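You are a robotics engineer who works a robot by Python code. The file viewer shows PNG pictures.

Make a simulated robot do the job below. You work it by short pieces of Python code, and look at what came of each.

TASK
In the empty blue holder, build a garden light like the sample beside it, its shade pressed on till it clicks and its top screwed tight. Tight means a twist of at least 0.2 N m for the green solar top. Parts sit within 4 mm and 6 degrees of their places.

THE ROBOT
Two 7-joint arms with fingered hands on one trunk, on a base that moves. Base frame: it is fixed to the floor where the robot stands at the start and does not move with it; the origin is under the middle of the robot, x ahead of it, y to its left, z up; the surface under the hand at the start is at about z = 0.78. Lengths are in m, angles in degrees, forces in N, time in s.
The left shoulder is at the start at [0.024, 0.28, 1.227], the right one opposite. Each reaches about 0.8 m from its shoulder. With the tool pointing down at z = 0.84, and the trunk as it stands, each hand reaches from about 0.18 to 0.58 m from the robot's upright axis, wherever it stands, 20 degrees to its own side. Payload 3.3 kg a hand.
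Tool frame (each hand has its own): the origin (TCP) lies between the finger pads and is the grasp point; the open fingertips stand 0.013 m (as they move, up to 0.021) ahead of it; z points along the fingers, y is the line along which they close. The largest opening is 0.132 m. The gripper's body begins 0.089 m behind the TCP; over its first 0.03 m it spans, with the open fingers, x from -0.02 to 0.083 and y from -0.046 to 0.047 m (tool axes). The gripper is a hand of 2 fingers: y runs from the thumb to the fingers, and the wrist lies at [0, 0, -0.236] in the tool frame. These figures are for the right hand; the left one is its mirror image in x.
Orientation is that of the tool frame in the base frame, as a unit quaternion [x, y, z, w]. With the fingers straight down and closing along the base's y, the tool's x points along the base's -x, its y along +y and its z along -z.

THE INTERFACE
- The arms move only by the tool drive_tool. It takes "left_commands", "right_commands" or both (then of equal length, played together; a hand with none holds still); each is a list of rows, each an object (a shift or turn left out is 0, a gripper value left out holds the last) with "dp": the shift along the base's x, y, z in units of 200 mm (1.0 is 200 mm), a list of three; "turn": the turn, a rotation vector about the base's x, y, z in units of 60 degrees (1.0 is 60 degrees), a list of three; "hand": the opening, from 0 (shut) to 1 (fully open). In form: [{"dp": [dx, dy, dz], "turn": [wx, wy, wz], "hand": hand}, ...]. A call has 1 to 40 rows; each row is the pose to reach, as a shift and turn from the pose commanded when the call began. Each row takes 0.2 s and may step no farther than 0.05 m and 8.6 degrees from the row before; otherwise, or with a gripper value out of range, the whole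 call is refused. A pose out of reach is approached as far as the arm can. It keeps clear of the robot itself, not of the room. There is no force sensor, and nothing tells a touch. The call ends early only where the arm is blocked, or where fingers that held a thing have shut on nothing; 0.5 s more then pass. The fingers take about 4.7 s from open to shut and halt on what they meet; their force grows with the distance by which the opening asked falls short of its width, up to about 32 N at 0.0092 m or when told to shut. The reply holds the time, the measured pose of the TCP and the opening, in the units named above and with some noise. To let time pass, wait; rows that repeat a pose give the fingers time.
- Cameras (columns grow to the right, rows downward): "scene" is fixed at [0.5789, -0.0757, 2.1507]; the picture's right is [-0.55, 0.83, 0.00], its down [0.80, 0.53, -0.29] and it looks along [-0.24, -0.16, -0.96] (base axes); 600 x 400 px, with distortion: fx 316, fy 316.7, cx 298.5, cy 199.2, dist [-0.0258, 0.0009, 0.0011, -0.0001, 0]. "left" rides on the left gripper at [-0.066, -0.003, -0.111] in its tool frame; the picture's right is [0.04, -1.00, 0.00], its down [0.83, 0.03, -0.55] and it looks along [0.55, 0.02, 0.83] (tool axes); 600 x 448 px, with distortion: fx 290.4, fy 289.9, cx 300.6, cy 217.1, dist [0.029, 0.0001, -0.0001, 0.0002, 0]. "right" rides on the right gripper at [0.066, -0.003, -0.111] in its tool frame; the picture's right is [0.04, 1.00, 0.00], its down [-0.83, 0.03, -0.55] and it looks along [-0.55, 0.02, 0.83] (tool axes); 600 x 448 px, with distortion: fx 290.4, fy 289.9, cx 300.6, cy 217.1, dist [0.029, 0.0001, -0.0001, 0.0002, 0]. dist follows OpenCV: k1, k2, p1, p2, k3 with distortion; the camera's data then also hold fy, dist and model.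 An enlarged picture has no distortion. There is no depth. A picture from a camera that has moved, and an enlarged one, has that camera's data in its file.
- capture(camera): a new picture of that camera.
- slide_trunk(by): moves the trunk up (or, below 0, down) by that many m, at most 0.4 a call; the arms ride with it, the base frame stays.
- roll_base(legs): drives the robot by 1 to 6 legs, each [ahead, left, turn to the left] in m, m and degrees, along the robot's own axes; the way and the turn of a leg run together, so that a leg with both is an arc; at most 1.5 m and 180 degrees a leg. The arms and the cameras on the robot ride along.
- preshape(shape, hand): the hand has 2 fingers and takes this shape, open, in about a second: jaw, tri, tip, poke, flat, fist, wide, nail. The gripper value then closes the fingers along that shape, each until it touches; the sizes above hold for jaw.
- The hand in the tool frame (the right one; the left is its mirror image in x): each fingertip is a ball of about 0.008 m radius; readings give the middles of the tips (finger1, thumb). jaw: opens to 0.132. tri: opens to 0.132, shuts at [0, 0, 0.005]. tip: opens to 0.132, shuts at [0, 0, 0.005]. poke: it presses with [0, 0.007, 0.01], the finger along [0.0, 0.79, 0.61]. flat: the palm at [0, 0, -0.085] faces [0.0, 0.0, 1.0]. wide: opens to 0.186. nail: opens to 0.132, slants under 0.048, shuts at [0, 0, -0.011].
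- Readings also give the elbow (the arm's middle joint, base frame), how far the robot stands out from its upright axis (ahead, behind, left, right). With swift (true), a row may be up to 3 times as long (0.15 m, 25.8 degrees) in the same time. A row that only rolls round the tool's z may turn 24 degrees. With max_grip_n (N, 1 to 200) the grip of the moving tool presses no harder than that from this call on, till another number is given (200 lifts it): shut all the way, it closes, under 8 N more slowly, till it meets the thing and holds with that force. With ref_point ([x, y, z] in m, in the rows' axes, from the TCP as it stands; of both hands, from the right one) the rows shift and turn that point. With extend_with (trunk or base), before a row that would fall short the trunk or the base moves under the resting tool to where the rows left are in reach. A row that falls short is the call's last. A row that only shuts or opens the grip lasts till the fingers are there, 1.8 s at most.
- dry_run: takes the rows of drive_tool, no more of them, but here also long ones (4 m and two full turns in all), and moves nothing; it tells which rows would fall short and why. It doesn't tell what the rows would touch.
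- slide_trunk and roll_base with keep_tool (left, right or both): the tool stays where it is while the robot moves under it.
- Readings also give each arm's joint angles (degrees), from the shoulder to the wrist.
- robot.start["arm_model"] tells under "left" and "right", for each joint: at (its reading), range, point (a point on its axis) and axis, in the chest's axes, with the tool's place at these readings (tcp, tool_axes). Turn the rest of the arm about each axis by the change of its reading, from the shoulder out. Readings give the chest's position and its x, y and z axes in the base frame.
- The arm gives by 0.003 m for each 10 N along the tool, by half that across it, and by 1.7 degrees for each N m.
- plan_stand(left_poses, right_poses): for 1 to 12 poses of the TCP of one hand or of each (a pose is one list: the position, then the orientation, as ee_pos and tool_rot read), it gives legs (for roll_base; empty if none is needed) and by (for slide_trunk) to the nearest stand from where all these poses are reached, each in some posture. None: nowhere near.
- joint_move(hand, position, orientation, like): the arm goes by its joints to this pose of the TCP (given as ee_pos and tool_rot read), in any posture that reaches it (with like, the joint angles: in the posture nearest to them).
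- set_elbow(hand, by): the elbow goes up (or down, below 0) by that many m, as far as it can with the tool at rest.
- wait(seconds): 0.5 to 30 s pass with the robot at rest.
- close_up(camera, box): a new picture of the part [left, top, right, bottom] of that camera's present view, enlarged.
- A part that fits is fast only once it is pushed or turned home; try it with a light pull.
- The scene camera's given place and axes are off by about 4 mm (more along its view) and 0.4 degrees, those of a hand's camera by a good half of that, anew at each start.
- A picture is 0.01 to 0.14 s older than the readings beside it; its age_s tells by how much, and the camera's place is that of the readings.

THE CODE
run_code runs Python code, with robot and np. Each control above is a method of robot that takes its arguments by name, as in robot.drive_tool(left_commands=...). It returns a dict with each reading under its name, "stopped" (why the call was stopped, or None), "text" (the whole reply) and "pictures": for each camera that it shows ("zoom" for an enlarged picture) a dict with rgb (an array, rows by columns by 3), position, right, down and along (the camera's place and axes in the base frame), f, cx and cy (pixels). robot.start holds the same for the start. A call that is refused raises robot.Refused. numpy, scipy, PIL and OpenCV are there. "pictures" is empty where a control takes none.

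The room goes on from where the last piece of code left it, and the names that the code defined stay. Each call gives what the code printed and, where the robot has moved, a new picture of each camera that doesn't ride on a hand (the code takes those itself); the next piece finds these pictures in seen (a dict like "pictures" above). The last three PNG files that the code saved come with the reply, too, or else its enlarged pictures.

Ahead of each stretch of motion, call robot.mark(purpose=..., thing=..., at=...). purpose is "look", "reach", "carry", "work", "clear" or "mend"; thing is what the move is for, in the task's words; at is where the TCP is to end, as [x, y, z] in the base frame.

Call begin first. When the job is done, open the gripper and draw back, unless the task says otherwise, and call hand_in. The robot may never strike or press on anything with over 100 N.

Request:
begin()

```text
The code runs in /workdir/runs/start0.
time_s: 0.0
left_ee_pos: [0.3642, 0.3793, 1.0524]
left_tool_rot: [-0.001, 1.0, 0.0, -0.001]
left_gripper_width: 0.132
left_shape: jaw
left_fingertips: [[-0.0005, 0.0743, 0.004], [-0.0001, -0.0748, 0.005]]
left_joint angles: [-34.8, 136.4, 38.2, 108.5, -69.8, 31.3, -126.8]
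left_elbow: [0.1723, 0.4696, 1.3946]
right_ee_pos: [0.2822, -0.2961, 1.1072]
right_tool_rot: [0.002, 1.0, 0.0, 0.0]
right_gripper_width: 0.1318
right_shape: jaw
right_fingertips: [[-0.0005, 0.0735, 0.0053], [0.0001, -0.0735, 0.0048]]
right_joint angles: [-17.6, 141.5, 43.6, 130.8, -61.5, 42.4, 80.7]
right_elbow: [0.1188, -0.4463, 1.4456]
trunk travel left (down, up): [-0.509, 0.252]
robot x, y, heading: [-0.0005, 0.003, 0.0]
stands out: [0.456, 0.28, 0.545, 0.519]
chest position: [0.0076, 0.0014, 1.2263]
chest axes: [[0.9998, 0.0, -0.0207], [0.0, 1.0, -0.0002], [0.0207, 0.0002, 0.9998]]
at 0 s; pictures: scene
```

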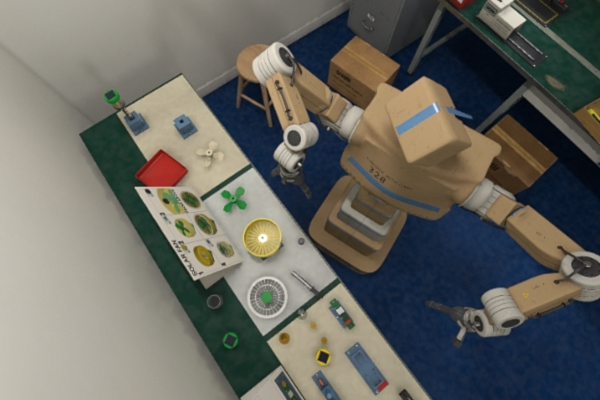

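```python
from PIL import Image
import cv2
print(robot.start.keys())
print(robot.start['arm_model'])
def save(p,name):
    Image.fromarray(p['rgb']).save(name)
r=robot.close_up(camera='scene',box=[80,60,260,200])
z=r['pictures']['zoom']; print({k:v for k,v in z.items() if k!='rgb'}, z['rgb'].shape); save(z,'a.png')
r=robot.close_up(camera='scene',box=[130,160,340,340]); save(r['pictures']['zoom'],'b.png')
r=robot.close_up(camera='scene',box=[190,270,430,400]); save(r['pictures']['zoom'],'c.png')
```

```text
dict_keys(['stopped', 'text', 'time_s', 'left_ee_pos', 'left_tool_rot', 'left_gripper_width', 'left_shape', 'left_fingertips', 'left_joint angles', 'left_elbow', 'right_ee_pos', 'right_tool_rot', 'right_gripper_width', 'right_shape', 'right_fingertips', 'right_joint angles', 'right_elbow', 'trunk travel left (down, up)', 'robot x, y, heading', 'stands out', 'chest position', 'chest axes', 'pictures', 'arm_model'])
{'left': {'at': [-34.84, 136.36, 38.23, 108.49, -69.78, 31.25, -126.81], 'range': [[-66.0, 170.0], [-23.0, 147.0], [-147.0, 147.0], [2.0, 144.0], [-84.0, 84.0], [-115.0, 115.0], [-172.0, 172.0]], 'point': [[0.0165, 0.2139, 0.001], [0.0165, 0.2799, 0.001], [0.0524, 0.3402, 0.053], [0.1615, 0.4682, 0.1716], [0.3217, 0.3553, 0.1314], [0.3524, 0.3773, 0.0715], [0.3536, 0.3773, 0.0165]], 'axis': [[0.0, -1.0, -0.0002], [0.8224, 0.0001, -0.5689], [-0.4117, -0.69, -0.5953], [0.2005, 0.5686, -0.7978], [-0.6724, -0.5124, -0.5342], [-0.5994, 0.8004, -0.0133], [-0.0225, -0.0002, 0.9997]], 'slides': [False, False, False, False, False, False, False], 'tcp': [0.3577, 0.3773, -0.1648], 'tool_axes': [[-0.9997, -0.0005, -0.0225], [-0.0005, 1.0, 0.0002], [0.0225, 0.0002, -0.9997]]}, 'right': {'at': [-17.61, 141.46, 43.55, 130.78, -61.51, 42.38, 80.74], 'range': [[-66.0, 170.0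], [-23.0, 147.0], [-147.0, 147.0], [2.0, 144.0], [-84.0, 84.0], [-115.0, 115.0], [-172.0, 172.0]], 'point': [[0.0165, -0.2145, 0.0008], [0.0165, -0.2805, 0.0008], [0.037, -0.335, 0.066], [0.108, -0.4467, 0.2235], [0.2208, -0.2887, 0.1754], [0.2691, -0.2965, 0.1242], [0.2703, -0.2965, 0.0693]], 'axis': [[0.0, -1.0, -0.0002], [-0.954, -0.0001, 0.2998], [0.2345, -0.6232, 0.7461], [-0.522, 0.5667, 0.6374], [0.7132, -0.1199, 0.6906], [0.1622, 0.9867, 0.0038], [0.023, 0.0, -0.9997]], 'slides': [False, False, False, False, False, False, False], 'tcp': [0.2745, -0.2965, -0.112], 'tool_axes': [[-0.9997, 0.0013, -0.023], [0.0013, 1.0, 0.0001], [0.023, 0.0, -0.9997]]}}
{'position': array([ 0.5789, -0.0757,  2.1507]), 'right': array([-0.5507,  0.8347,  0.    ]), 'down': array([ 0.7985,  0.5269, -0.2913]), 'along': array([-0.2431, -0.1604, -0.9566]), 'f': 877.8, 'cx': 662.6, 'cy': 393.6, 'age_s': 0.132} (396, 600, 3)
at 0 s; pictures: a.png, b.png, c.png
```

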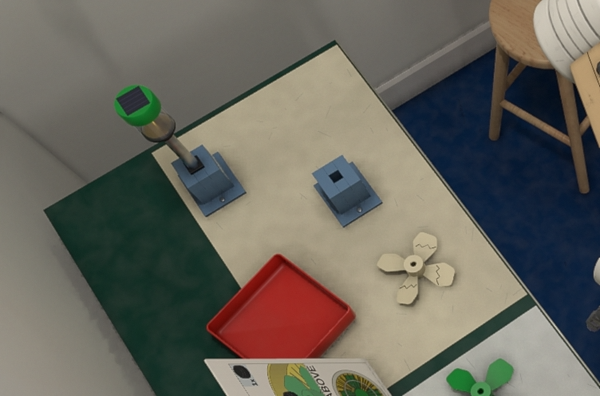

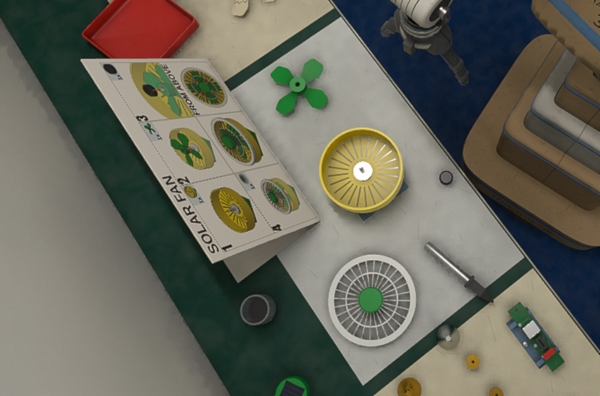

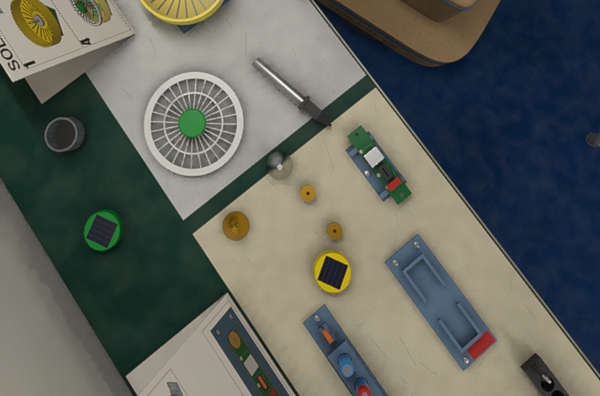

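```python
def zoom(cam,box,name=None):
    r=robot.close_up(camera=cam,box=box); z=r['pictures']['zoom']
    if name: save(z,name)
    return z
zs=zoom('scene',[85,80,175,140],'a.png')
zh=zoom('scene',[160,105,220,145],'b.png')
zp=zoom('scene',[270,260,360,320],'c.png')
```

```text
at 0 s; pictures: a.png, b.png, c.png
```

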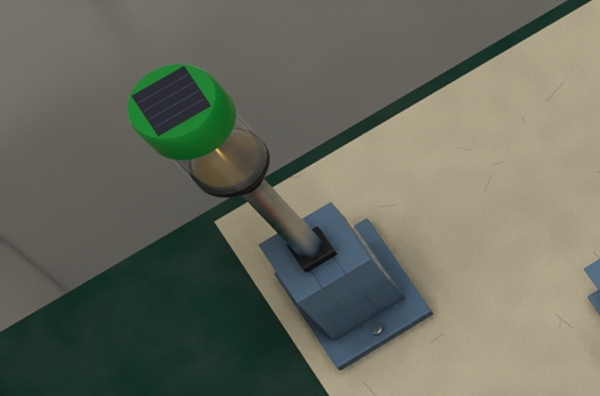

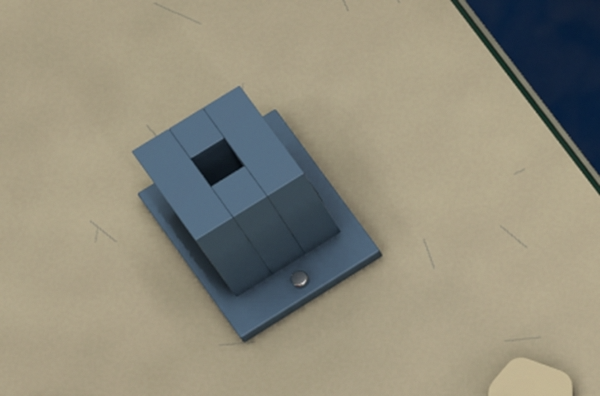

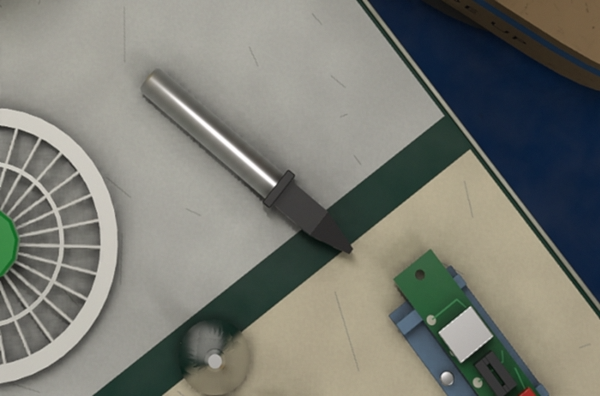

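```python
z1=zoom('scene',[180,285,285,355],'a.png')
z2=zoom('scene',[265,300,370,370],'b.png')
z3=zoom('scene',[270,215,345,265],'c.png')
```

```text
at 0 s; pictures: a.png, b.png, c.png
```

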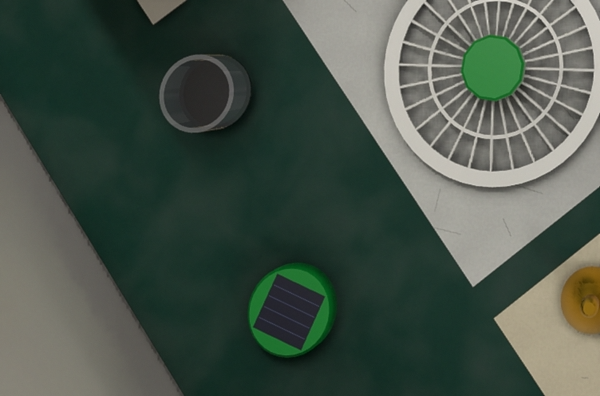

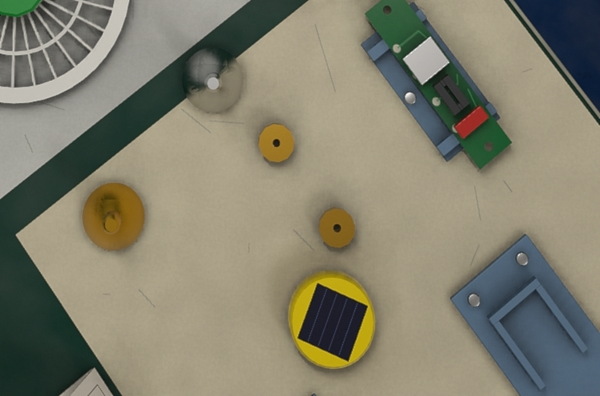

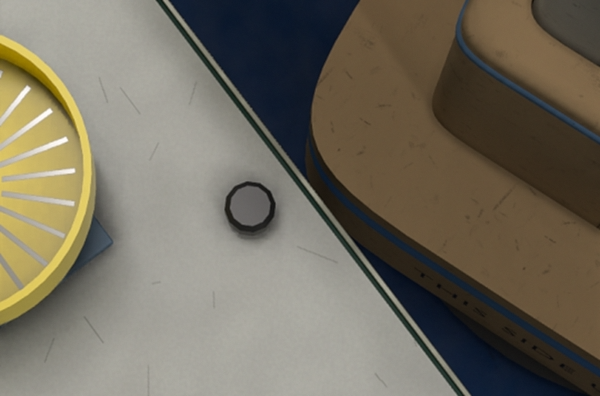

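```python
cl=robot.capture(camera='left')['pictures']['left']; save(cl,'a.png')
cr=robot.capture(camera='right')['pictures']['right']; save(cr,'b.png')
print({k:v for k,v in cl.items() if k!='rgb'})
print({k:v for k,v in robot.start['pictures']['scene'].items() if k!='rgb'})
```

```text
{'position': array([0.4311, 0.3746, 1.1644]), 'right': array([-0.0402, -0.9992,  0.0012]), 'down': array([-0.8321,  0.0341,  0.5536]), 'along': array([-0.5532,  0.0212, -0.8328]), 'f': 290.4, 'cx': 300.6, 'cy': 217.1, 'fy': 289.9, 'dist': array([ 0.029 ,  0.0001, -0.0001,  0.0002,  0.    ]), 'model': 'radial', 'age_s': 0.128}
{'position': array([ 0.5789, -0.0757,  2.1507]), 'right': array([-0.5507,  0.8347,  0.    ]), 'down': array([ 0.7985,  0.5269, -0.2913]), 'along': array([-0.2431, -0.1604, -0.9566]), 'f': 316.0, 'cx': 298.5, 'cy': 199.2, 'fy': 316.7, 'dist': array([-0.0258,  0.0009,  0.0011, -0.0001,  0.    ]), 'model': 'radial', 'age_s': 0.132}
at 0 s; pictures: a.png, b.png
```

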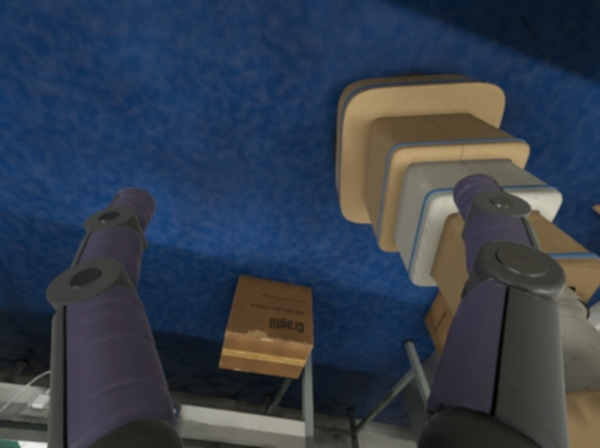

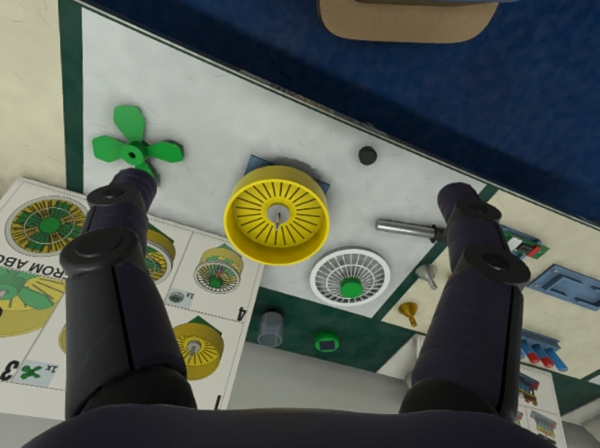

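```python
zs2=zoom('scene',[98,86,143,116],'a.png')
zc=zoom('scene',[272,303,320,350],'b.png')
zr=zoom('right',[360,200,480,340],'c.png')
```

```text
at 0 s; pictures: a.png, b.png, c.png
```

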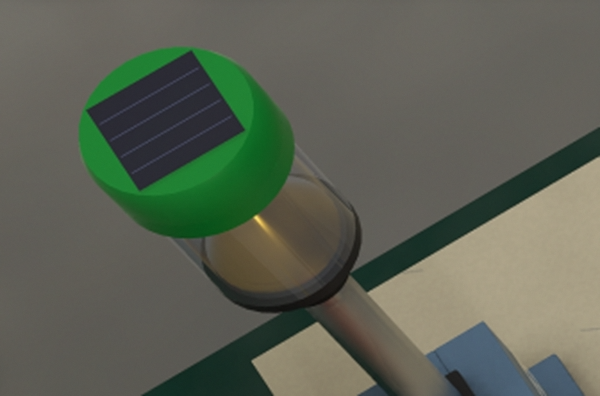

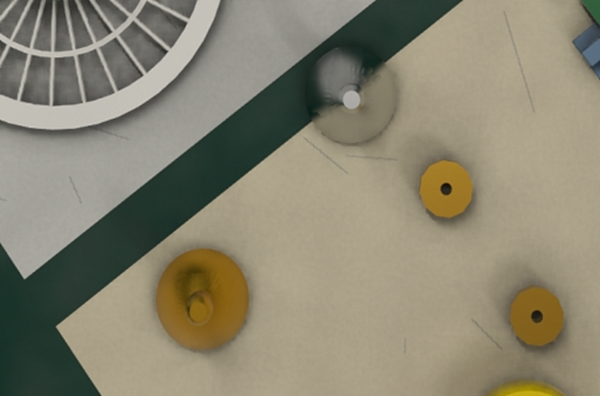

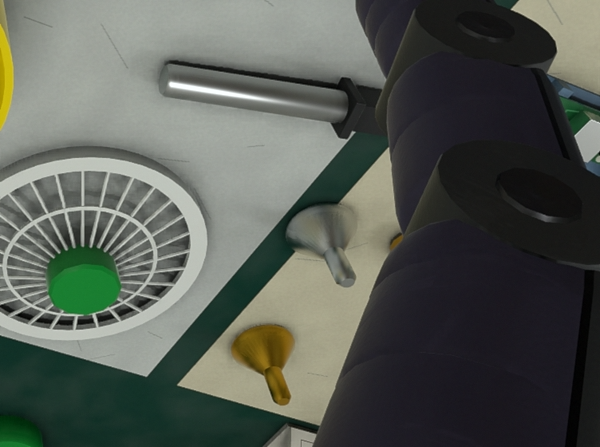

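```python
from scipy.spatial.transform import Rotation as Rot
np.set_printoptions(precision=4,suppress=True,linewidth=150)
def ray(p,u,v):
    if 'dist' in p and p['dist'] is not None:
        K=np.array([[p['f'],0,p['cx']],[0,p.get('fy',p['f']),p['cy']],[0,0,1]])
        x,y=cv2.undistortPoints(np.array([[[u,v]]],float),K,np.array(p['dist'],float))[0,0]
    else:
        x=(u-p['cx'])/p['f']; y=(v-p['cy'])/p.get('fy',p['f'])
    d=np.array(p['along'])+x*np.array(p['right'])+y*np.array(p['down'])
    return np.array(p['position']),d/np.linalg.norm(d)
def bp(p,u,v,z):
    o,d=ray(p,u,v); return o+d*(z-o[2])/d[2]
def proj(p,X):
    X=np.atleast_2d(X)-np.array(p['position'])
    c=np.stack([X@np.array(p['right']),X@np.array(p['down']),X@np.array(p['along'])],1)
    x=c[:,0]/c[:,2]; y=c[:,1]/c[:,2]
    if 'dist' in p and p['dist'] is not None:
        k1,k2,p1,p2,k3=p['dist']; r2=x*x+y*y; s=1+k1*r2+k2*r2**2+k3*r2**3
        x,y=x*s+2*p1*x*y+p2*(r2+2*x*x), y*s+p1*(r2+2*y*y)+2*p2*x*y
    return np.stack([p['cx']+p['f']*x,p['cy']+p.get('fy',p['f'])*y],1)
def tri(obs):
    A=np.zeros((3,3));b=np.zeros(3);rs=[]
    for p,u,v in obs:
        o,d=ray(p,u,v); M=np.eye(3)-np.outer(d,d);A+=M;b+=M@o;rs.append((o,M))
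    X=np.linalg.solve(A,b)
    return X,[round(float(np.linalg.norm(M@(X-o))),4) for o,M in rs]
S=robot.start['pictures']['scene']
# table features: scene vs right cam
print('mat corner tan',tri([(zc,56,325),(zr,178,385)]))
print('mat corner grey',tri([(zc,24,279),(zr,147,376)]))
print('gold tip',tri([(zc,198,310),(zr,282,399)]))
print('silver tip',tri([(zc,351,100),(zr,347,282)]))
for n,(u,v) in dict(tc1=(181,74),tc2=(80,133),te=(430,398),tb=(240,399),te2=(340,280)).items(): print(n,bp(S,u,v,0.78))
print('stake top',bp(zp,150,80,0.79),'collar',bp(zp,279,190,0.79),'tip',bp(zp,351,251,0.79))
print('shade',bp(z1,213,91,0.78),bp(z1,197,93,0.84))
print('green',bp(z1,289,312,0.81))
print('holder base',[bp(zh,*q,0.78) for q in [(245,342),(382,259)]])
print('sample base',[bp(zs,*q,0.78) for q in [(340,370),(433,317)]])
```

```text
mat corner tan (array([ 0.7968, -0.084 ,  0.7787]), [0.0003, 0.0003])
mat corner grey (array([ 0.7887, -0.1084,  0.7776]), [0.0003, 0.0003])
gold tip (array([ 0.7483, -0.0328,  0.8243]), [0.0007, 0.0007])
silver tip (array([ 0.6327, -0.0236,  0.826 ]), [0.0004, 0.0004])
tc1 [-0.0005 -1.1908  0.78  ]
tc2 [ 0.538  -1.3897  0.78  ]
te [0.6175 0.5565 0.78  ]
tb [ 1.0208 -0.0529  0.78  ]
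te2 [0.4306 0.036  0.78  ]
stake top [ 0.5151 -0.1491  0.79  ] collar [ 0.5267 -0.0436  0.79  ] tip [0.5328 0.0138 0.79  ]
shade [ 0.7847 -0.346   0.78  ] [ 0.783  -0.3428  0.84  ]
green [ 0.8677 -0.2053  0.81  ]
holder base [array([ 0.2838, -0.9321,  0.78  ]), array([ 0.2107, -0.9045,  0.78  ])]
sample base [array([ 0.4003, -1.1445,  0.78  ]), array([ 0.3278, -1.116 ,  0.78  ])]
at 0 s; pictures: none, as the robot has not moved
```

```python
def height_over(p,u,v,xy):
    o,d=ray(p,u,v)
    t=((np.array(xy[:2])-o[:2])@d[:2])/(d[:2]@d[:2]); X=o+t*d
    return X[2], np.linalg.norm(X[:2]-xy[:2])
ZT=0.779
b=bp(zh,245,342,ZT); print('plate',height_over(zh,242,336,b))
zpz=0.785
for bot,top in [((235,294),(196,240)),((341,232),(304,174))]:
    b=bp(zh,*bot,zpz); print(b,height_over(zh,*top,b))
for zt in [0.845]:
    c=np.array([bp(zh,*q,zt) for q in [(240,86),(304,174),(196,240),(132,151)]]); print(c,c.mean(0),[np.linalg.norm(c[i]-c[i-1]) for i in range(4)],[np.degrees(np.arctan2(*(c[i]-c[i-1])[1::-1])) for i in range(4)])
    c=np.array([bp(zh,*q,zt) for q in [(224,138),(244,166),(211,186),(191,158)]]); print(c,c.mean(0),[np.linalg.norm(c[i]-c[i-1]) for i in range(4)])
    c=np.array([bp(zs,*q,zt) for q in [(331,202),(371,260),(298,303),(259,245)]]); print(c,c.mean(0),[np.linalg.norm(c[i]-c[i-1]) for i in range(4)],[np.degrees(np.arctan2(*(c[i]-c[i-1])[1::-1])) for i in range(4)])
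    sc=c.mean(0)
print('top panel',height_over(zs2,165,120,sc))
a=zoom('scene',[285,265,325,297],'a.png'); zst=a
zsh=zoom('scene',[200,290,230,312],'b.png')
zsh_r=zoom('right',[250,300,350,365],'c.png')
```

```text
plate (np.float64(0.7846087004347722), np.float64(0.0005520001909458102))
[ 0.2672 -0.95    0.785 ] (np.float64(0.8379932806327866), np.float64(4.9456261985952195e-05))
[ 0.2115 -0.928   0.785 ] (np.float64(0.8402252871381921), np.float64(0.00024310442667278904))
[[ 0.1927 -0.9812  0.845 ]
 [ 0.2131 -0.9249  0.845 ]
 [ 0.2689 -0.9453  0.845 ]
 [ 0.2488 -1.0017  0.845 ]] [ 0.2308 -0.9633  0.845 ] [np.float64(0.05972230370997042), np.float64(0.0598125258595821), np.float64(0.0594360316114991), np.float64(0.0598651550939312)] [np.float64(159.91718676595522), np.float64(70.07936266954128), np.float64(-20.033519369735245), np.float64(-109.64676938224613)]
[[ 0.219  -0.9694  0.845 ]
 [ 0.2255 -0.9517  0.845 ]
 [ 0.2426 -0.9579  0.845 ]
 [ 0.2361 -0.9756  0.845 ]] [ 0.2308 -0.9636  0.845 ] [np.float64(0.018229282793998554), np.float64(0.018883771697318533), np.float64(0.018174826895315535), np.float64(0.01884346132850003)]
[[ 0.3089 -1.1927  0.845 ]
 [ 0.3292 -1.1355  0.845 ]
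 [ 0.3849 -1.1559  0.845 ]
 [ 0.3649 -1.2123  0.845 ]] [ 0.347  -1.1741  0.845 ] [np.float64(0.059320686265735625), np.float64(0.06068736497297965), np.float64(0.05934479989638235), np.float64(0.059826131724111685)] [np.float64(160.7603711969427), np.float64(70.49015625841885), np.float64(-20.071249585197275), np.float64(-109.53084100205726)]
top panel (np.float64(1.0267497816902103), np.float64(0.00025176882406055886))
at 0 s; pictures: a.png, b.png, c.png
```

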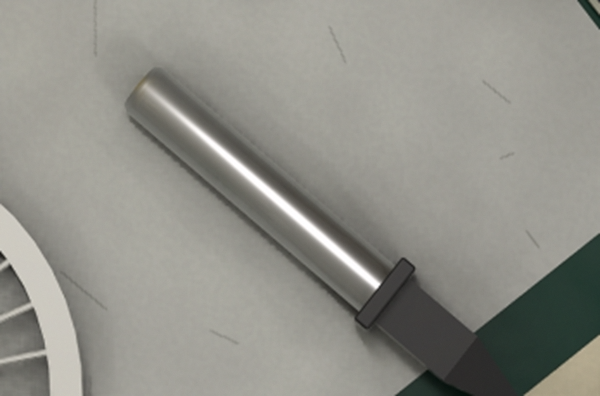

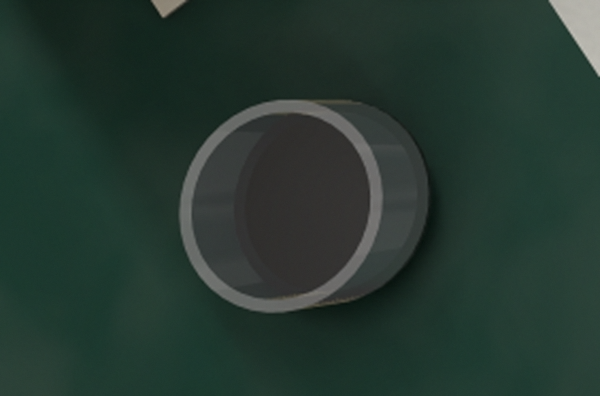

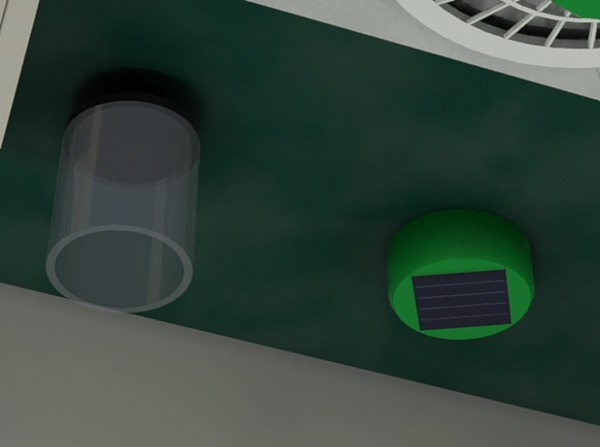

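```python
from scipy.optimize import least_squares
def circ(c,r,n=90):
    t=np.linspace(0,2*np.pi,n); return np.stack([c[0]+r*np.cos(t),c[1]+r*np.sin(t),np.full(n,c[2])],1)
def fitcirc(obs,x0,fix={}):
    # obs: list of (pic,[(u,v)...]); x=[cx,cy,cz,r]
    free=[i for i in range(4) if i not in fix]
    def full(x):
        y=np.array(x0,float); y[free]=x
        for k,v in fix.items(): y[k]=v
        return y
    def res(x):
        y=full(x); out=[]
        for p,pts in obs:
            for q in pts:
                X=bp(p,q[0],q[1],y[2]); out.append(np.hypot(X[0]-y[0],X[1]-y[1])-y[3])
        return np.array(out)*1000
    s=least_squares(res,np.array(x0,float)[free],x_scale=0.001)
    return full(s.x),np.abs(s.fun).max()
def overlay(p,curves,name,sc=2):
    im=cv2.resize(p['rgb'],None,fx=sc,fy=sc,interpolation=cv2.INTER_CUBIC).copy()
    cols=[(255,0,0),(255,255,0),(0,255,255),(255,0,255),(255,128,0),(255,255,255)]
    for i,c in enumerate(curves):
        q=((proj(p,c)+0.5)*sc-0.5)
        if len(q)==1: cv2.drawMarker(im,tuple(int(round(t)) for t in q[0]),cols[i%6],cv2.MARKER_CROSS,12,1)
        else: cv2.polylines(im,[np.round(q*16).astype(np.int32)],False,cols[i%6],1,cv2.LINE_AA,4)
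    Image.fromarray(im).save(name)
rim,e=fitcirc([(zsh,[(179,214),(290,99),(383,196),(272,313)]),(zsh_r,[(46,265),(193,271),(120,225),(120,312)])],[0.78,-0.34,0.85,0.028]); print('rim',rim,e)
rimi,e=fitcirc([(zsh,[(191,213),(290,113),(370,198),(273,299)]),(zsh_r,[(55,265),(184,271),(120,230),(120,306)])],[0.78,-0.34,0.85,0.028]); print('rim in',rimi,e)
fl,e=fitcirc([(zsh,[(246,210),(417,195)]),(zsh_r,[(70,140),(193,146),(131,106),(131,183)])],[rim[0],rim[1],0.80,rimi[3]],{0:rim[0],1:rim[1],3:rimi[3]}); print('floor',fl,e)
zg=zoom('scene',[215,330,246,351])
for a,b in [((277,274),(412,277)),((324,296),(506,269)),((302,350),(511,323)),((253,327),(419,331))]: print(tri([(z1,*a),(zsh_r,*b)]))
gt,e=fitcirc([(z1,[(248,315),(286,357)]),(zsh_r,[(393,302),(531,296),(461,258),(463,340)])],[0.87,-0.2,0.81,0.03]); print('green',gt,e)
gc,e=fitcirc([(zc,[(156,300),(249,299),(203,248),(202,351)]),(zr,[(232,349),(294,345),(263,324)])],[0.748,-0.033,0.78,0.02]); print('gold',gc,e)
print('stem dia',np.linalg.norm(bp(zc,188,310,.825)-bp(zc,208,310,.825)))
P=lambda u,v,z:bp(zp,u,v,z)
print('post end',bp(zst,126,105,.79),bp(zst,156,67,.79),np.linalg.norm(bp(zst,128,110,.79)-bp(zst,161,69,.79)))
print('collar',bp(zst,356,319,.80),bp(zst,404,258,.80),bp(zst,415,267,.80),bp(zst,366,329,.80))
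print('sq',bp(zst,410,277,.797),bp(zst,476,335,.797),bp(zst,441,379,.797),bp(zst,375,322,.797))
print(tri([(zst,141,86),(zr,163,78)]),tri([(zst,356,319),(zr,347,138)]))
overlay(zs2,[circ([sc[0],sc[1],z],r) for z,r in [(1.026,0.033),(1.0,0.033),(0.95,0.028),(0.945,0.028)]],'a.png')
overlay(zsh_r,[circ(rim,rim[3]),circ(fl,fl[3]),circ([rim[0],rim[1],0.779],0.013),circ(gt,gt[3]),circ([gt[0],gt[1],0.779],gt[3])],'b.png')
save(zg,'c.png')
```

```text
rim [ 0.7824 -0.3416  0.8465  0.0262] 0.24818380723694994
rim in [ 0.7825 -0.3417  0.8461  0.0229] 0.2430215627211678
floor [ 0.7824 -0.3416  0.7943  0.0229] 0.6229227666755925
(array([ 0.8551, -0.229 ,  0.7987]), [0.0005, 0.0005])
(array([ 0.8482, -0.1921,  0.7988]), [0.0001, 0.0001])
(array([ 0.8851, -0.1851,  0.7986]), [0.0012, 0.0012])
(array([ 0.8921, -0.2228,  0.7987]), [0.0011, 0.0011])
green [ 0.8714 -0.2073  0.7978  0.0283] 0.7470737684980786
gold [ 0.7488 -0.0318  0.7787  0.0223] 0.42316166986280934
stem dia 0.009245035807651672
post end [ 0.5227 -0.151   0.79  ] [ 0.5065 -0.1495  0.79  ] 0.01764507701437117
collar [ 0.5387 -0.0478  0.8   ] [ 0.5134 -0.045   0.8   ] [ 0.5138 -0.0404  0.8   ] [ 0.5395 -0.0433  0.8   ]
sq [ 0.5173 -0.04    0.797 ] [ 0.5209 -0.0116  0.797 ] [ 0.5391 -0.0138  0.797 ] [ 0.5359 -0.0419  0.797 ]
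(array([ 0.5143, -0.15  ,  0.7875]), [0.0004, 0.0004]) (array([ 0.5379, -0.0467,  0.8077]), [0.0016, 0.0016])
at 0 s; pictures: a.png, b.png, c.png
```

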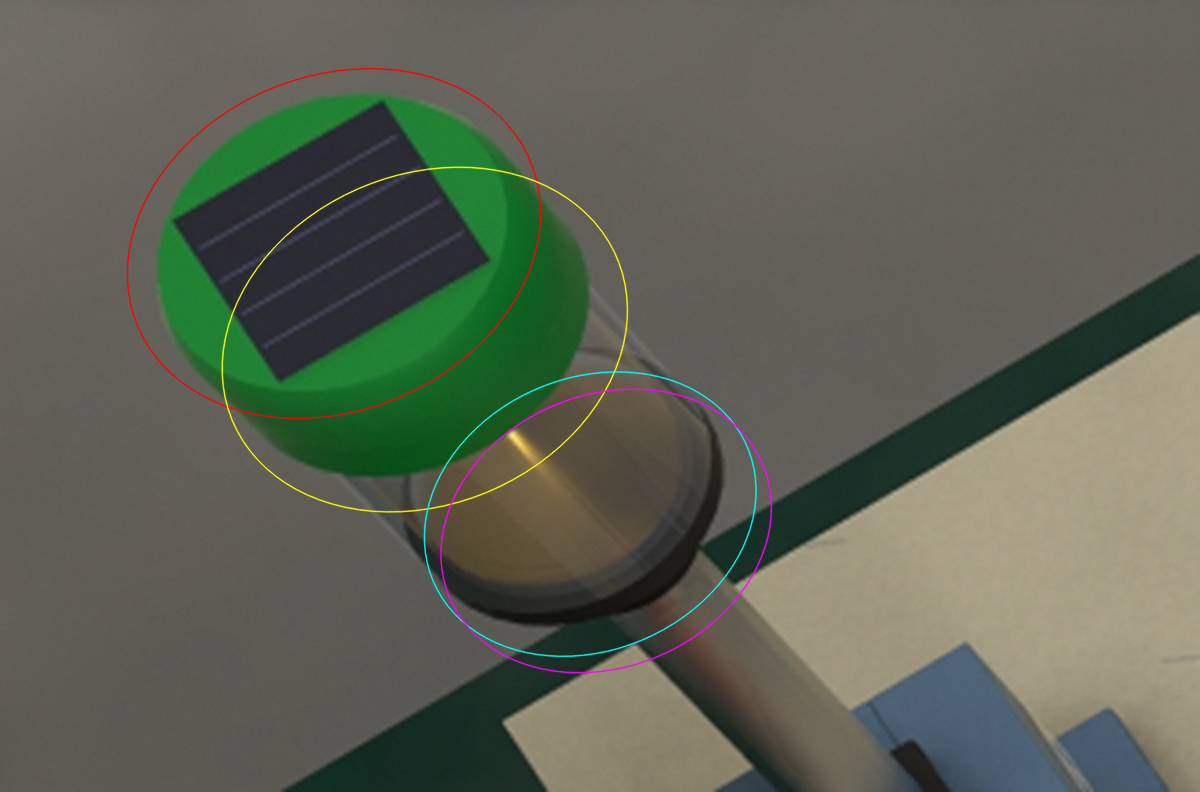

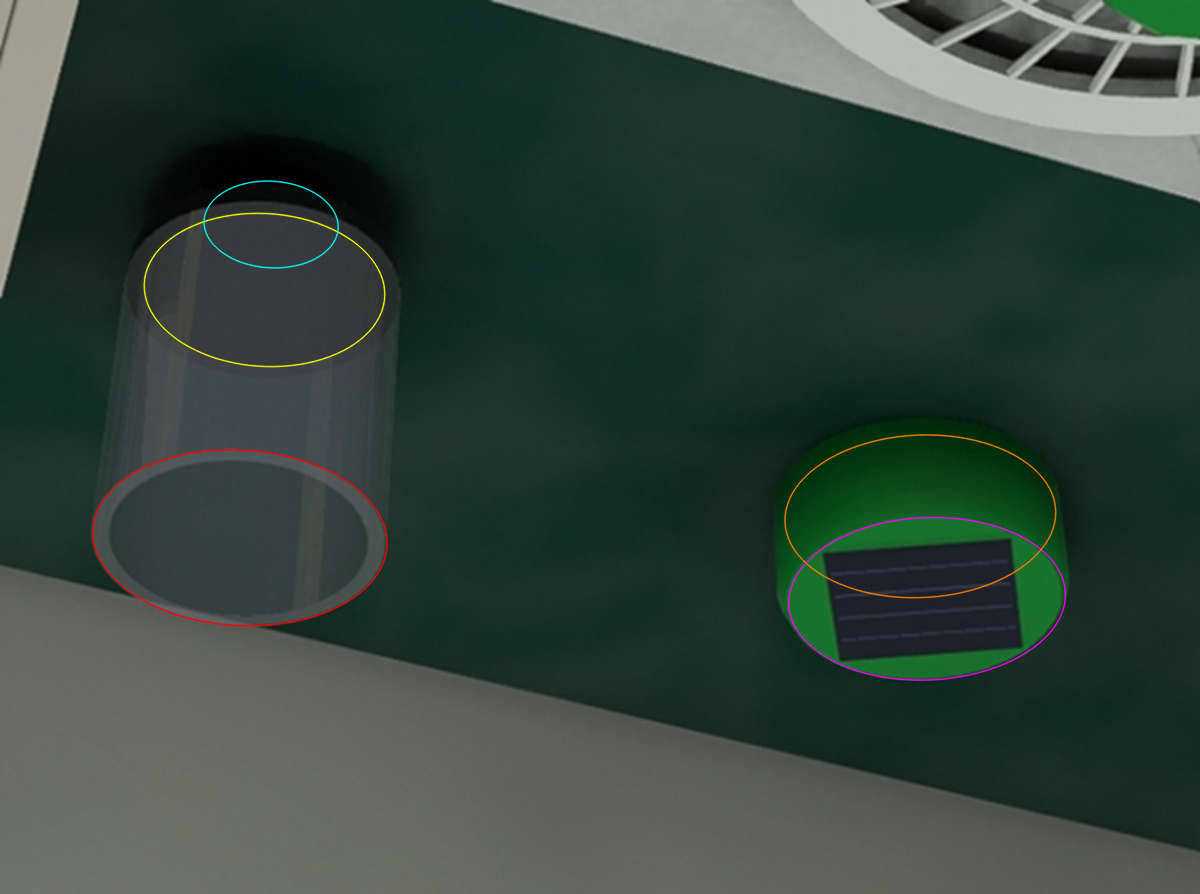

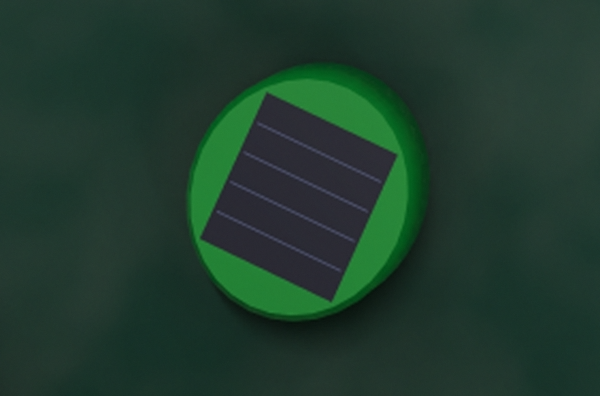

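```python
e1=zoom('right',[200,0,520,240],'a.png')
e2=zoom('left',[320,50,600,300],'b.png')
e3=zoom('scene',[270,150,450,290],'c.png')
TH=np.radians(-19.8)
U=np.array([np.cos(TH),np.sin(TH),0]);V=np.array([-np.sin(TH),np.cos(TH),0]);Z=np.array([0,0,1.])
def uv(X): X=np.array(X,float); return np.array([X[:2]@U[:2],X[:2]@V[:2],X[2] if len(X)>2 else 0])
def W(u,v,z): return u*U+v*V+z*Z
for q in [(181,74),(80,133),(430,398),(240,399),(340,280)]: print(uv(bp(S,*q,ZT)))
```

```text
[ 0.4028 -1.1215  0.779 ]
[ 0.9772 -1.1262  0.779 ]
[0.3923 0.7332 0.779 ]
[0.9786 0.2961 0.779 ]
[0.3928 0.1797 0.779 ]
at 0 s; pictures: a.png, b.png, c.png
```

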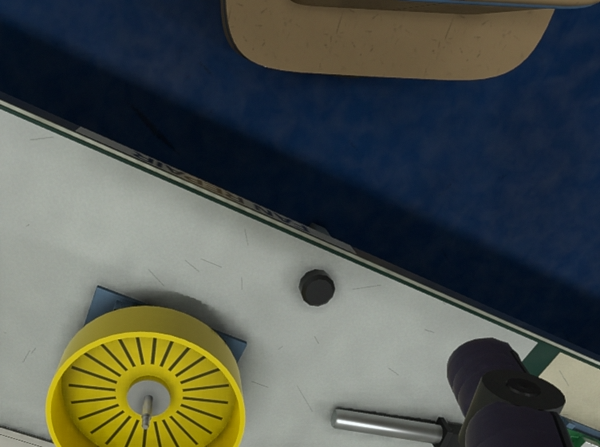

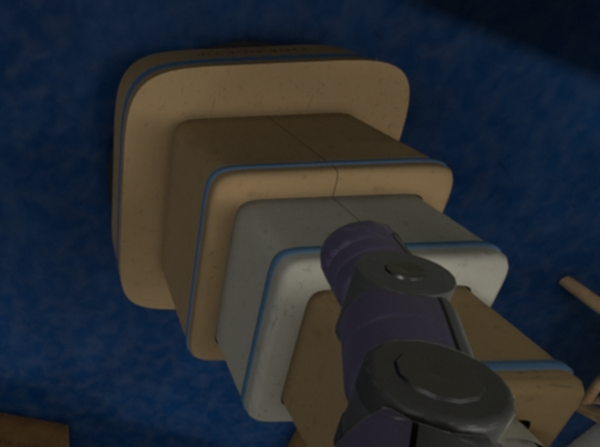

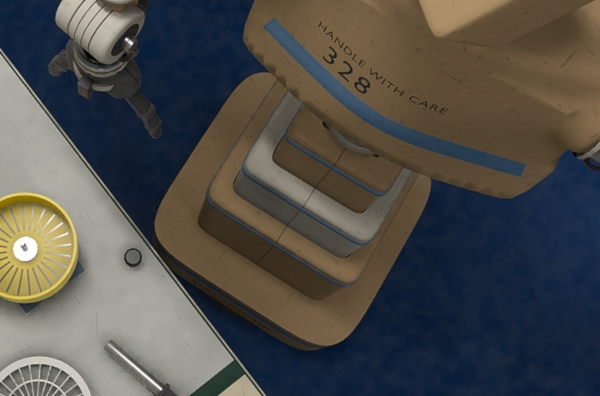

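```python
e4=zoom('right',[230,50,400,150],'a.png')
print('seam base',tri([(e2,268,116),(e3,256,263)]),'seam top1',tri([(e2,335,165),(e3,276,241)]),'in',tri([(e2,331,196),(e3,289,226)]))
for zb in [0.25]:
    pass
zb=tri([(e2,268,116),(e3,256,263)])[0][2]
print([bp(e2,*q,zb) for q in [(260,61),(125,150),(409,95),(150,308)]])
print([bp(e3,*q,zb) for q in [(240,303),(390,265),(190,150)]])
cd=zoom('scene',[125,175,255,300],'b.png')
cdr=zoom('right',[0,160,280,430],'c.png')
```

```text
seam base (array([ 0.1675, -0.0069,  0.2105]), [0.0028, 0.0028]) seam top1 (array([ 0.1675, -0.0065,  0.4709]), [0.0043, 0.0043]) in (array([ 0.1327, -0.0013,  0.4913]), [0.0029, 0.0029])
[array([0.2621, 0.0239, 0.2105]), array([0.1192, 0.2453, 0.2105]), array([ 0.1964, -0.2461,  0.2105]), array([-0.239 ,  0.1753,  0.2105])]
[array([0.2581, 0.0093, 0.2105]), array([0.007 , 0.2405, 0.2105]), array([ 0.0262, -0.2644,  0.2105])]
at 0 s; pictures: a.png, b.png, c.png
```

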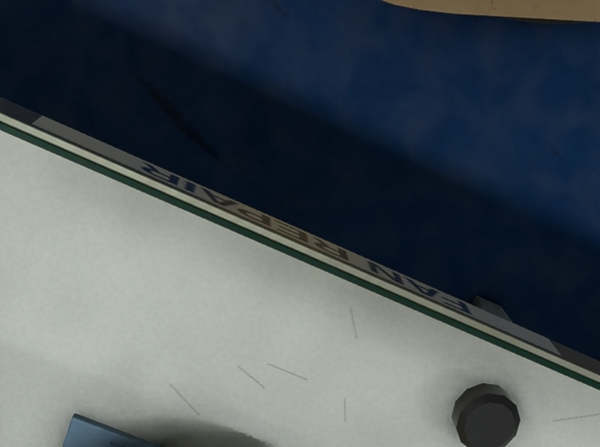

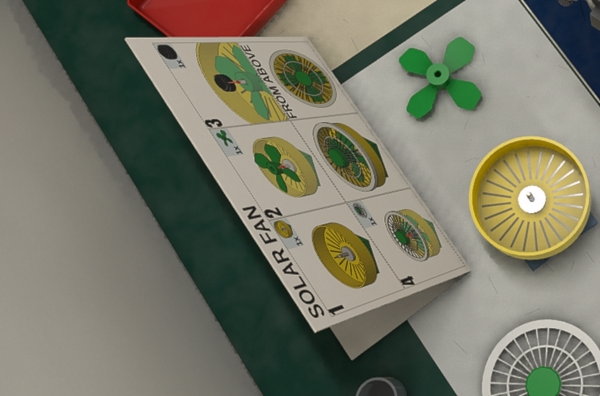

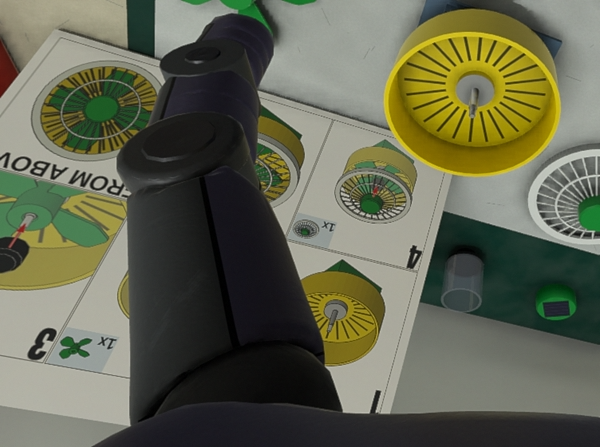

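```python
for z in [0,0.2,0.5,0.7]: print('foot?',uv(bp(e4,490,303,z)))
for q in [(0,130),(300,258),(590,383)]: print('edge',uv(bp(e4,*q,ZT)), uv(bp(e4,q[0],q[1]-28,0)))
print('card front foot',uv(bp(cd,470,272,ZT)),'back foot',uv(bp(cd,352,359,ZT)))
print('card left foot',uv(bp(cdr,57,29,ZT)))
f=bp(cd,470,272,ZT);b=bp(cd,352,359,ZT); print(height_over(cd,315,332,(f+b)/2))
print('fan axle',uv(tri([(cd,530,195),(cdr,472,116)])[0]))
for n,X in dict(rim=rim[:3],gt=gt[:3],gc=gc[:3],silver=[0.6327,-0.0236,0.826],post=[0.5143,-0.15,0.79],tip=[0.5328,0.0138,0.79],holder=bp(zh,217.5,162,0.839),sample=bp(zs,315,252.5,0.839)).items(): print(n,np.array(X),uv(X))
AM=robot.start['arm_model']
def fk(side,q,full=False):
    m=AM[side]; R=np.eye(3); t=np.zeros(3); pts=[]
    for i in range(7):
        a=np.array(m['axis'][i]);a=a/np.linalg.norm(a);p=np.array(m['point'][i])
        pts.append(R@p+t)
        Ri=Rot.from_rotvec(a*np.radians(q[i]-m['at'][i])).as_matrix()
        t=t+R@(p-Ri@p); R=R@Ri
    P=R@np.array(m['tcp'])+t; T=R@np.array(m['tool_axes']).T
    return (P,T,pts) if full else (P,T)
def toolR(zdir,xdir):
    z=np.array(zdir,float);z/=np.linalg.norm(z);x=np.array(xdir,float);x=x-z*(x@z);x/=np.linalg.norm(x)
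    return np.stack([x,np.cross(z,x),z],1)
def quat(R): return Rot.from_matrix(R).as_quat().tolist()
def pose(P,R): return list(map(float,P))+quat(R)
for side in ['left','right']:
  for n,X in dict(shade=rim[:3]-[0,0,.02],top=gt[:3]).items():
    for tilt in [0,30,50]:
        zd=-Z*np.cos(np.radians(tilt))+U*np.sin(np.radians(tilt))
        R=toolR(zd,U if side=='right' else -U)
        r=robot.plan_stand(**{side+'_poses':[pose(X,R)]}); print(side,n,tilt,r['text'][:200].replace('\n',' '))
```

```text
foot? [ 0.5182  0.1818 -0.    ]
foot? [0.4831 0.1181 0.2   ]
foot? [0.4306 0.0224 0.5   ]
foot? [ 0.3956 -0.0414  0.7   ]
edge [ 0.3949 -0.275   0.779 ] [ 0.5283 -0.4025  0.    ]
edge [ 0.3951 -0.1483  0.779 ] [ 0.5272 -0.0568  0.    ]
edge [ 0.3958 -0.0084  0.779 ] [0.5273 0.324  0.    ]
card front foot [ 0.676  -0.1287  0.779 ] back foot [ 0.8651 -0.1278  0.779 ]
card left foot [ 0.6736 -0.5488  0.779 ]
(np.float64(1.1611623329596468), np.float64(0.039476106005145166))
fan axle [ 0.5513 -0.1461  0.8741]
rim [ 0.7824 -0.3416  0.8465] [ 0.8519 -0.0564  0.8465]
gt [ 0.8714 -0.2073  0.7978] [0.8902 0.1001 0.7978]
gc [ 0.7488 -0.0318  0.7787] [0.7153 0.2237 0.7787]
silver [ 0.6327 -0.0236  0.826 ] [0.6033 0.1921 0.826 ]
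post [ 0.5143 -0.15    0.79  ] [0.5347 0.0331 0.79  ]
tip [0.5328 0.0138 0.79  ] [0.4966 0.1935 0.79  ]
holder [ 0.2292 -0.9677  0.839 ] [ 0.5435 -0.8329  0.839 ]
sample [ 0.3459 -1.1789  0.839 ] [ 0.7248 -0.992   0.839 ]
left shade 0 legs: [[0.15, -0.225, 0.0], [0.0, 0.0, -60.0]] by: -0.1
left shade 30 legs: [[0.225, -0.3, 0.0], [0.0, 0.0, -15.0]] by: -0.2
left shade 50 legs: [[0.225, -0.3, 0.0]] by: -0.2
left top 0 legs: [[0.225, -0.075, 0.0], [0.0, 0.0, -60.0]] by: -0.2
left top 30 legs: [[0.225, -0.3, 0.0], [0.0, 0.0, -15.0]] by: -0.2
left top 50 legs: [[0.225, -0.15, 0.0], [0.0, 0.0, -15.0]] by: -0.2
right shade 0 legs: [[0.225, 0.0, 0.0], [0.0, 0.0, 30.0]] by: 0.0
right shade 30 legs: [[0.225, 0.0, 0.0]] by: -0.1
right shade 50 legs: [[0.225, 0.0, 0.0]] by: 0.0
right top 0 legs: [[0.225, 0.0, 0.0], [0.0, 0.0, 60.0]] by: 0.0
right top 30 legs: [[0.225, 0.075, 0.0], [0.0, 0.0, 15.0]] by: -0.1
right top 50 legs: [[0.225, 0.075, 0.0]] by: -0.2
at 0 s; pictures: scene
```

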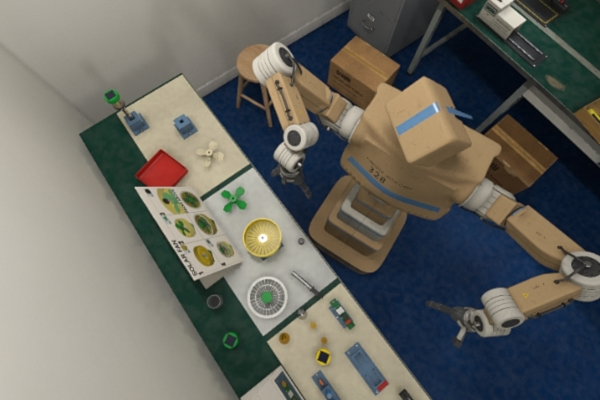

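```python
h1=zoom('scene',[415,280,535,360],'a.png')
h2=zoom('scene',[250,130,340,205],'b.png')
h3=zoom('scene',[170,0,400,150],'c.png')
for q in [(205,94),(345,11)]: print('wall',uv(bp(S,*q,0)))
for q in [(238,107),(271,126)]: print('stool feet',uv(bp(S,*q,0)))
print('box',[uv(bp(S,*q,0)) for q in [(328,82),(363,108)]])
o,d=ray(cd,315,332); t=(-0.128-o@V)/(d@V); print('apex',uv(o+t*d))
o,d=ray(cd,125,38); t=(-0.549-o@V)/(d@V); print('apex',uv(o+t*d))
```

```text
wall [ 0.251  -1.5463  0.    ]
wall [-1.1858 -1.54    0.    ]
stool feet [ 0.1064 -1.2877  0.    ]
stool feet [-0.0036 -0.9951  0.    ]
box [array([-0.6025, -1.0467,  0.    ]), array([-0.6727, -0.6941,  0.    ])]
apex [ 0.8265 -0.128   1.0388]
apex [ 0.8293 -0.549   1.0443]
at 0 s; pictures: a.png, b.png, c.png
```

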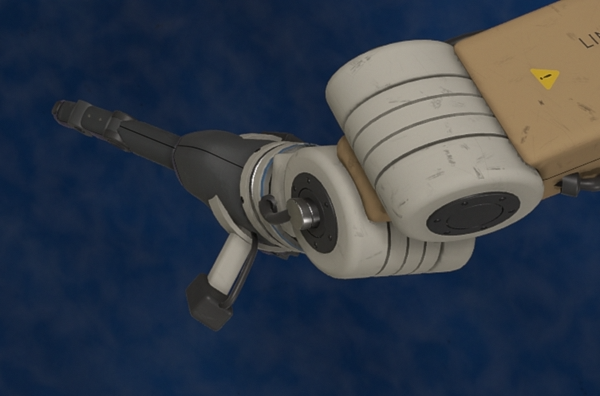

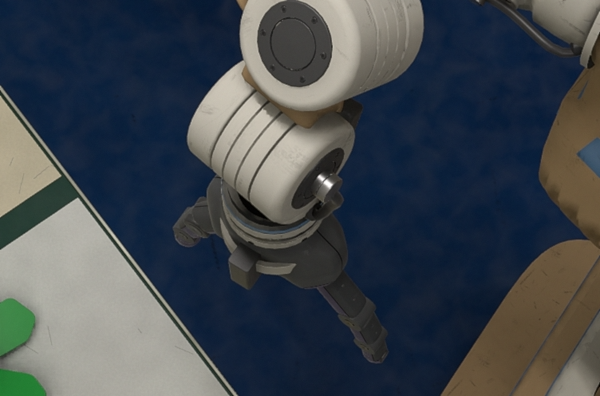

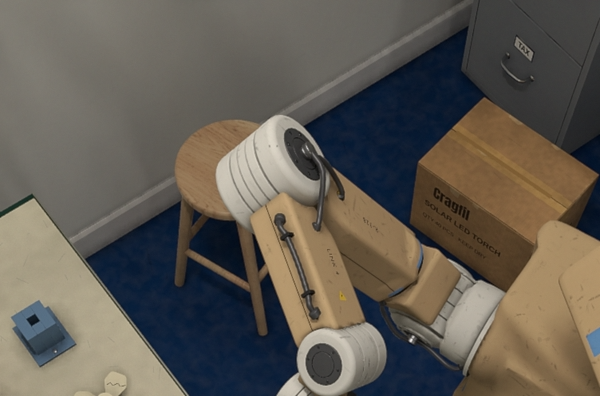

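```python
from scipy.interpolate import CubicSpline, PchipInterpolator
from scipy.spatial.transform import Slerp, RotationSpline
def rd(n=6):
    rs=[robot.capture(camera='scene') for _ in range(n)]
    return rs
r=robot.capture(camera='right'); print(r['text']); print(r.keys())
def Rz(a): return Rot.from_euler('z',a,degrees=True).as_matrix()
def chest_for(u,v,psi,zc_):
    R=Rz(np.degrees(TH)+psi); return W(u,v,zc_)+R@np.array([0.008,0,0]), R@Rot.from_euler('y',1.19,degrees=True).as_matrix()
def ik(side,P,R,ch,q0):
    cp,cR=ch; Pl=cR.T@(P-cp); Rl=cR.T@R; rg=np.array(AM[side]['range'])
    def res(q):
        p,T=fk(side,q)
        return np.concatenate([(p-Pl)*1000,np.degrees(Rot.from_matrix(T@Rl.T).as_rotvec())*3,(q-q0)*0.01])
    s=least_squares(res,np.clip(q0,rg[:,0]+3.1,rg[:,1]-3.1),bounds=(rg[:,0]+3,rg[:,1]-3))
    el=cp+cR@fk(side,s.x,True)[2][3]
    return s.x,np.linalg.norm(s.fun[:6]),uv(el)
def az(a): return np.cos(np.radians(a))*U+np.sin(np.radians(a))*V
def tiltR(side,a,tilt,cam='near'):
    h=az(a); zd=-Z*np.cos(np.radians(tilt))+h*np.sin(np.radians(tilt))
    near=-h*np.cos(np.radians(tilt))-Z*np.sin(np.radians(tilt))
    c=near if cam=='near' else -near
    return toolR(zd,c if side=='right' else -c)
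qL=np.array(AM['left']['at']);qR=np.array(AM['right']['at'])
def show(n,res): print(n,np.round(res[0]),round(res[1],1),res[2]); return res[0]
saz=np.degrees(np.arctan2(0.1935-0.0331,0.4966-0.5347)); print('stake az',saz)
G=W(0.5215,0.089,0.795)
for st in [(0,0,19.8,1.226),(0.1,0.036,19.8,1.226),(0.12,0.1,10,1.226)]:
    q1=show(st,ik('right',G,tiltR('right',saz,15),chest_for(*st),qR))
for st in [(0.13,0.0,-40,1.226),(0.14,-0.03,-50,1.226),(0.14,0.05,-55,1.226)]:
    q2=show(st,ik('left',W(0.852,-0.056,0.83),tiltR('left',-55,35),chest_for(*st),qL+[0,0,0,0,0,0,180]))
for st in [(0.12,-0.6,-20,1.226),(0.10,-0.58,-35,1.226),(0.14,-0.62,0,1.226),(0.08,-0.55,-45,1.226)]:
    show(st,ik('right',W(0.5435,-0.833,0.89),tiltR('right',0,75,'far'),chest_for(*st),q1))
    show(st,ik('left',W(0.5435,-0.833,0.99),tiltR('left',-70,35),chest_for(*st),q2))
```

```text
taken
dict_keys(['stopped', 'text', 'taken', 'pictures'])
stake az 103.36190909693796
(0, 0, 19.8, 1.226) [-63. 144.  31. 110. -10.   1. -14.] 185.3 [ 0.3886 -0.3275  1.3116]
(0.1, 0.036, 19.8, 1.226) [-63. 144.  29. 120. -11.  -2. -12.] 147.7 [ 0.4886 -0.2922  1.311 ]
(0.12, 0.1, 10, 1.226) [-63. 144.  30. 122. -12.  -2. -20.] 150.6 [ 0.4471 -0.2893  1.3112]
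(0.13, 0.0, -40, 1.226) [-63. 144.   6.  88.   3.  -2.  41.] 78.9 [0.61   0.1829 1.3054]
(0.14, -0.03, -50, 1.226) [-63. 127.   0.  90.   7.  -3.  32.] 25.4 [0.6575 0.1515 1.2776]
(0.14, 0.05, -55, 1.226) [-63. 131.   0.  90.   5.  -6.  41.] 32.3 [0.6687 0.1642 1.2855]
(0.12, -0.6, -20, 1.226) [ -63.  144.   29.  126.    9.  -33. -153.] 138.4 [ 0.2083 -1.1011  1.3107]
(0.12, -0.6, -20, 1.226) [-63. 144.  55. 120. -13.  -8.  27.] 154.1 [ 0.5081 -0.2812  1.3213]
(0.1, -0.58, -35, 1.226) [ -63.  144.   38.  122.    6.  -20. -159.] 203.6 [ 0.0581 -1.0849  1.3139]
(0.1, -0.58, -35, 1.226) [-63. 144.  53. 115. -20. -10.  36.] 82.7 [ 0.5577 -0.372   1.3202]
(0.14, -0.62, 0, 1.226) [ -63.  144.   19.  140.    6.  -63. -137.] 101.6 [ 0.3928 -1.0644  1.3078]
(0.14, -0.62, 0, 1.226) [-63. 144.  59. 128. -10.  -5.  17.] 246.2 [ 0.3954 -0.1886  1.3231]
(0.08, -0.55, -45, 1.226) [ -63.  144.   42.  121.    4.  -14. -162.] 259.6 [-0.0477 -1.0391  1.3158]
(0.08, -0.55, -45, 1.226) [-63. 144.  52. 110. -28. -12.  43.] 46.4 [ 0.5669 -0.4246  1.3201]
at 0 s; pictures: none, as the robot has not moved
```

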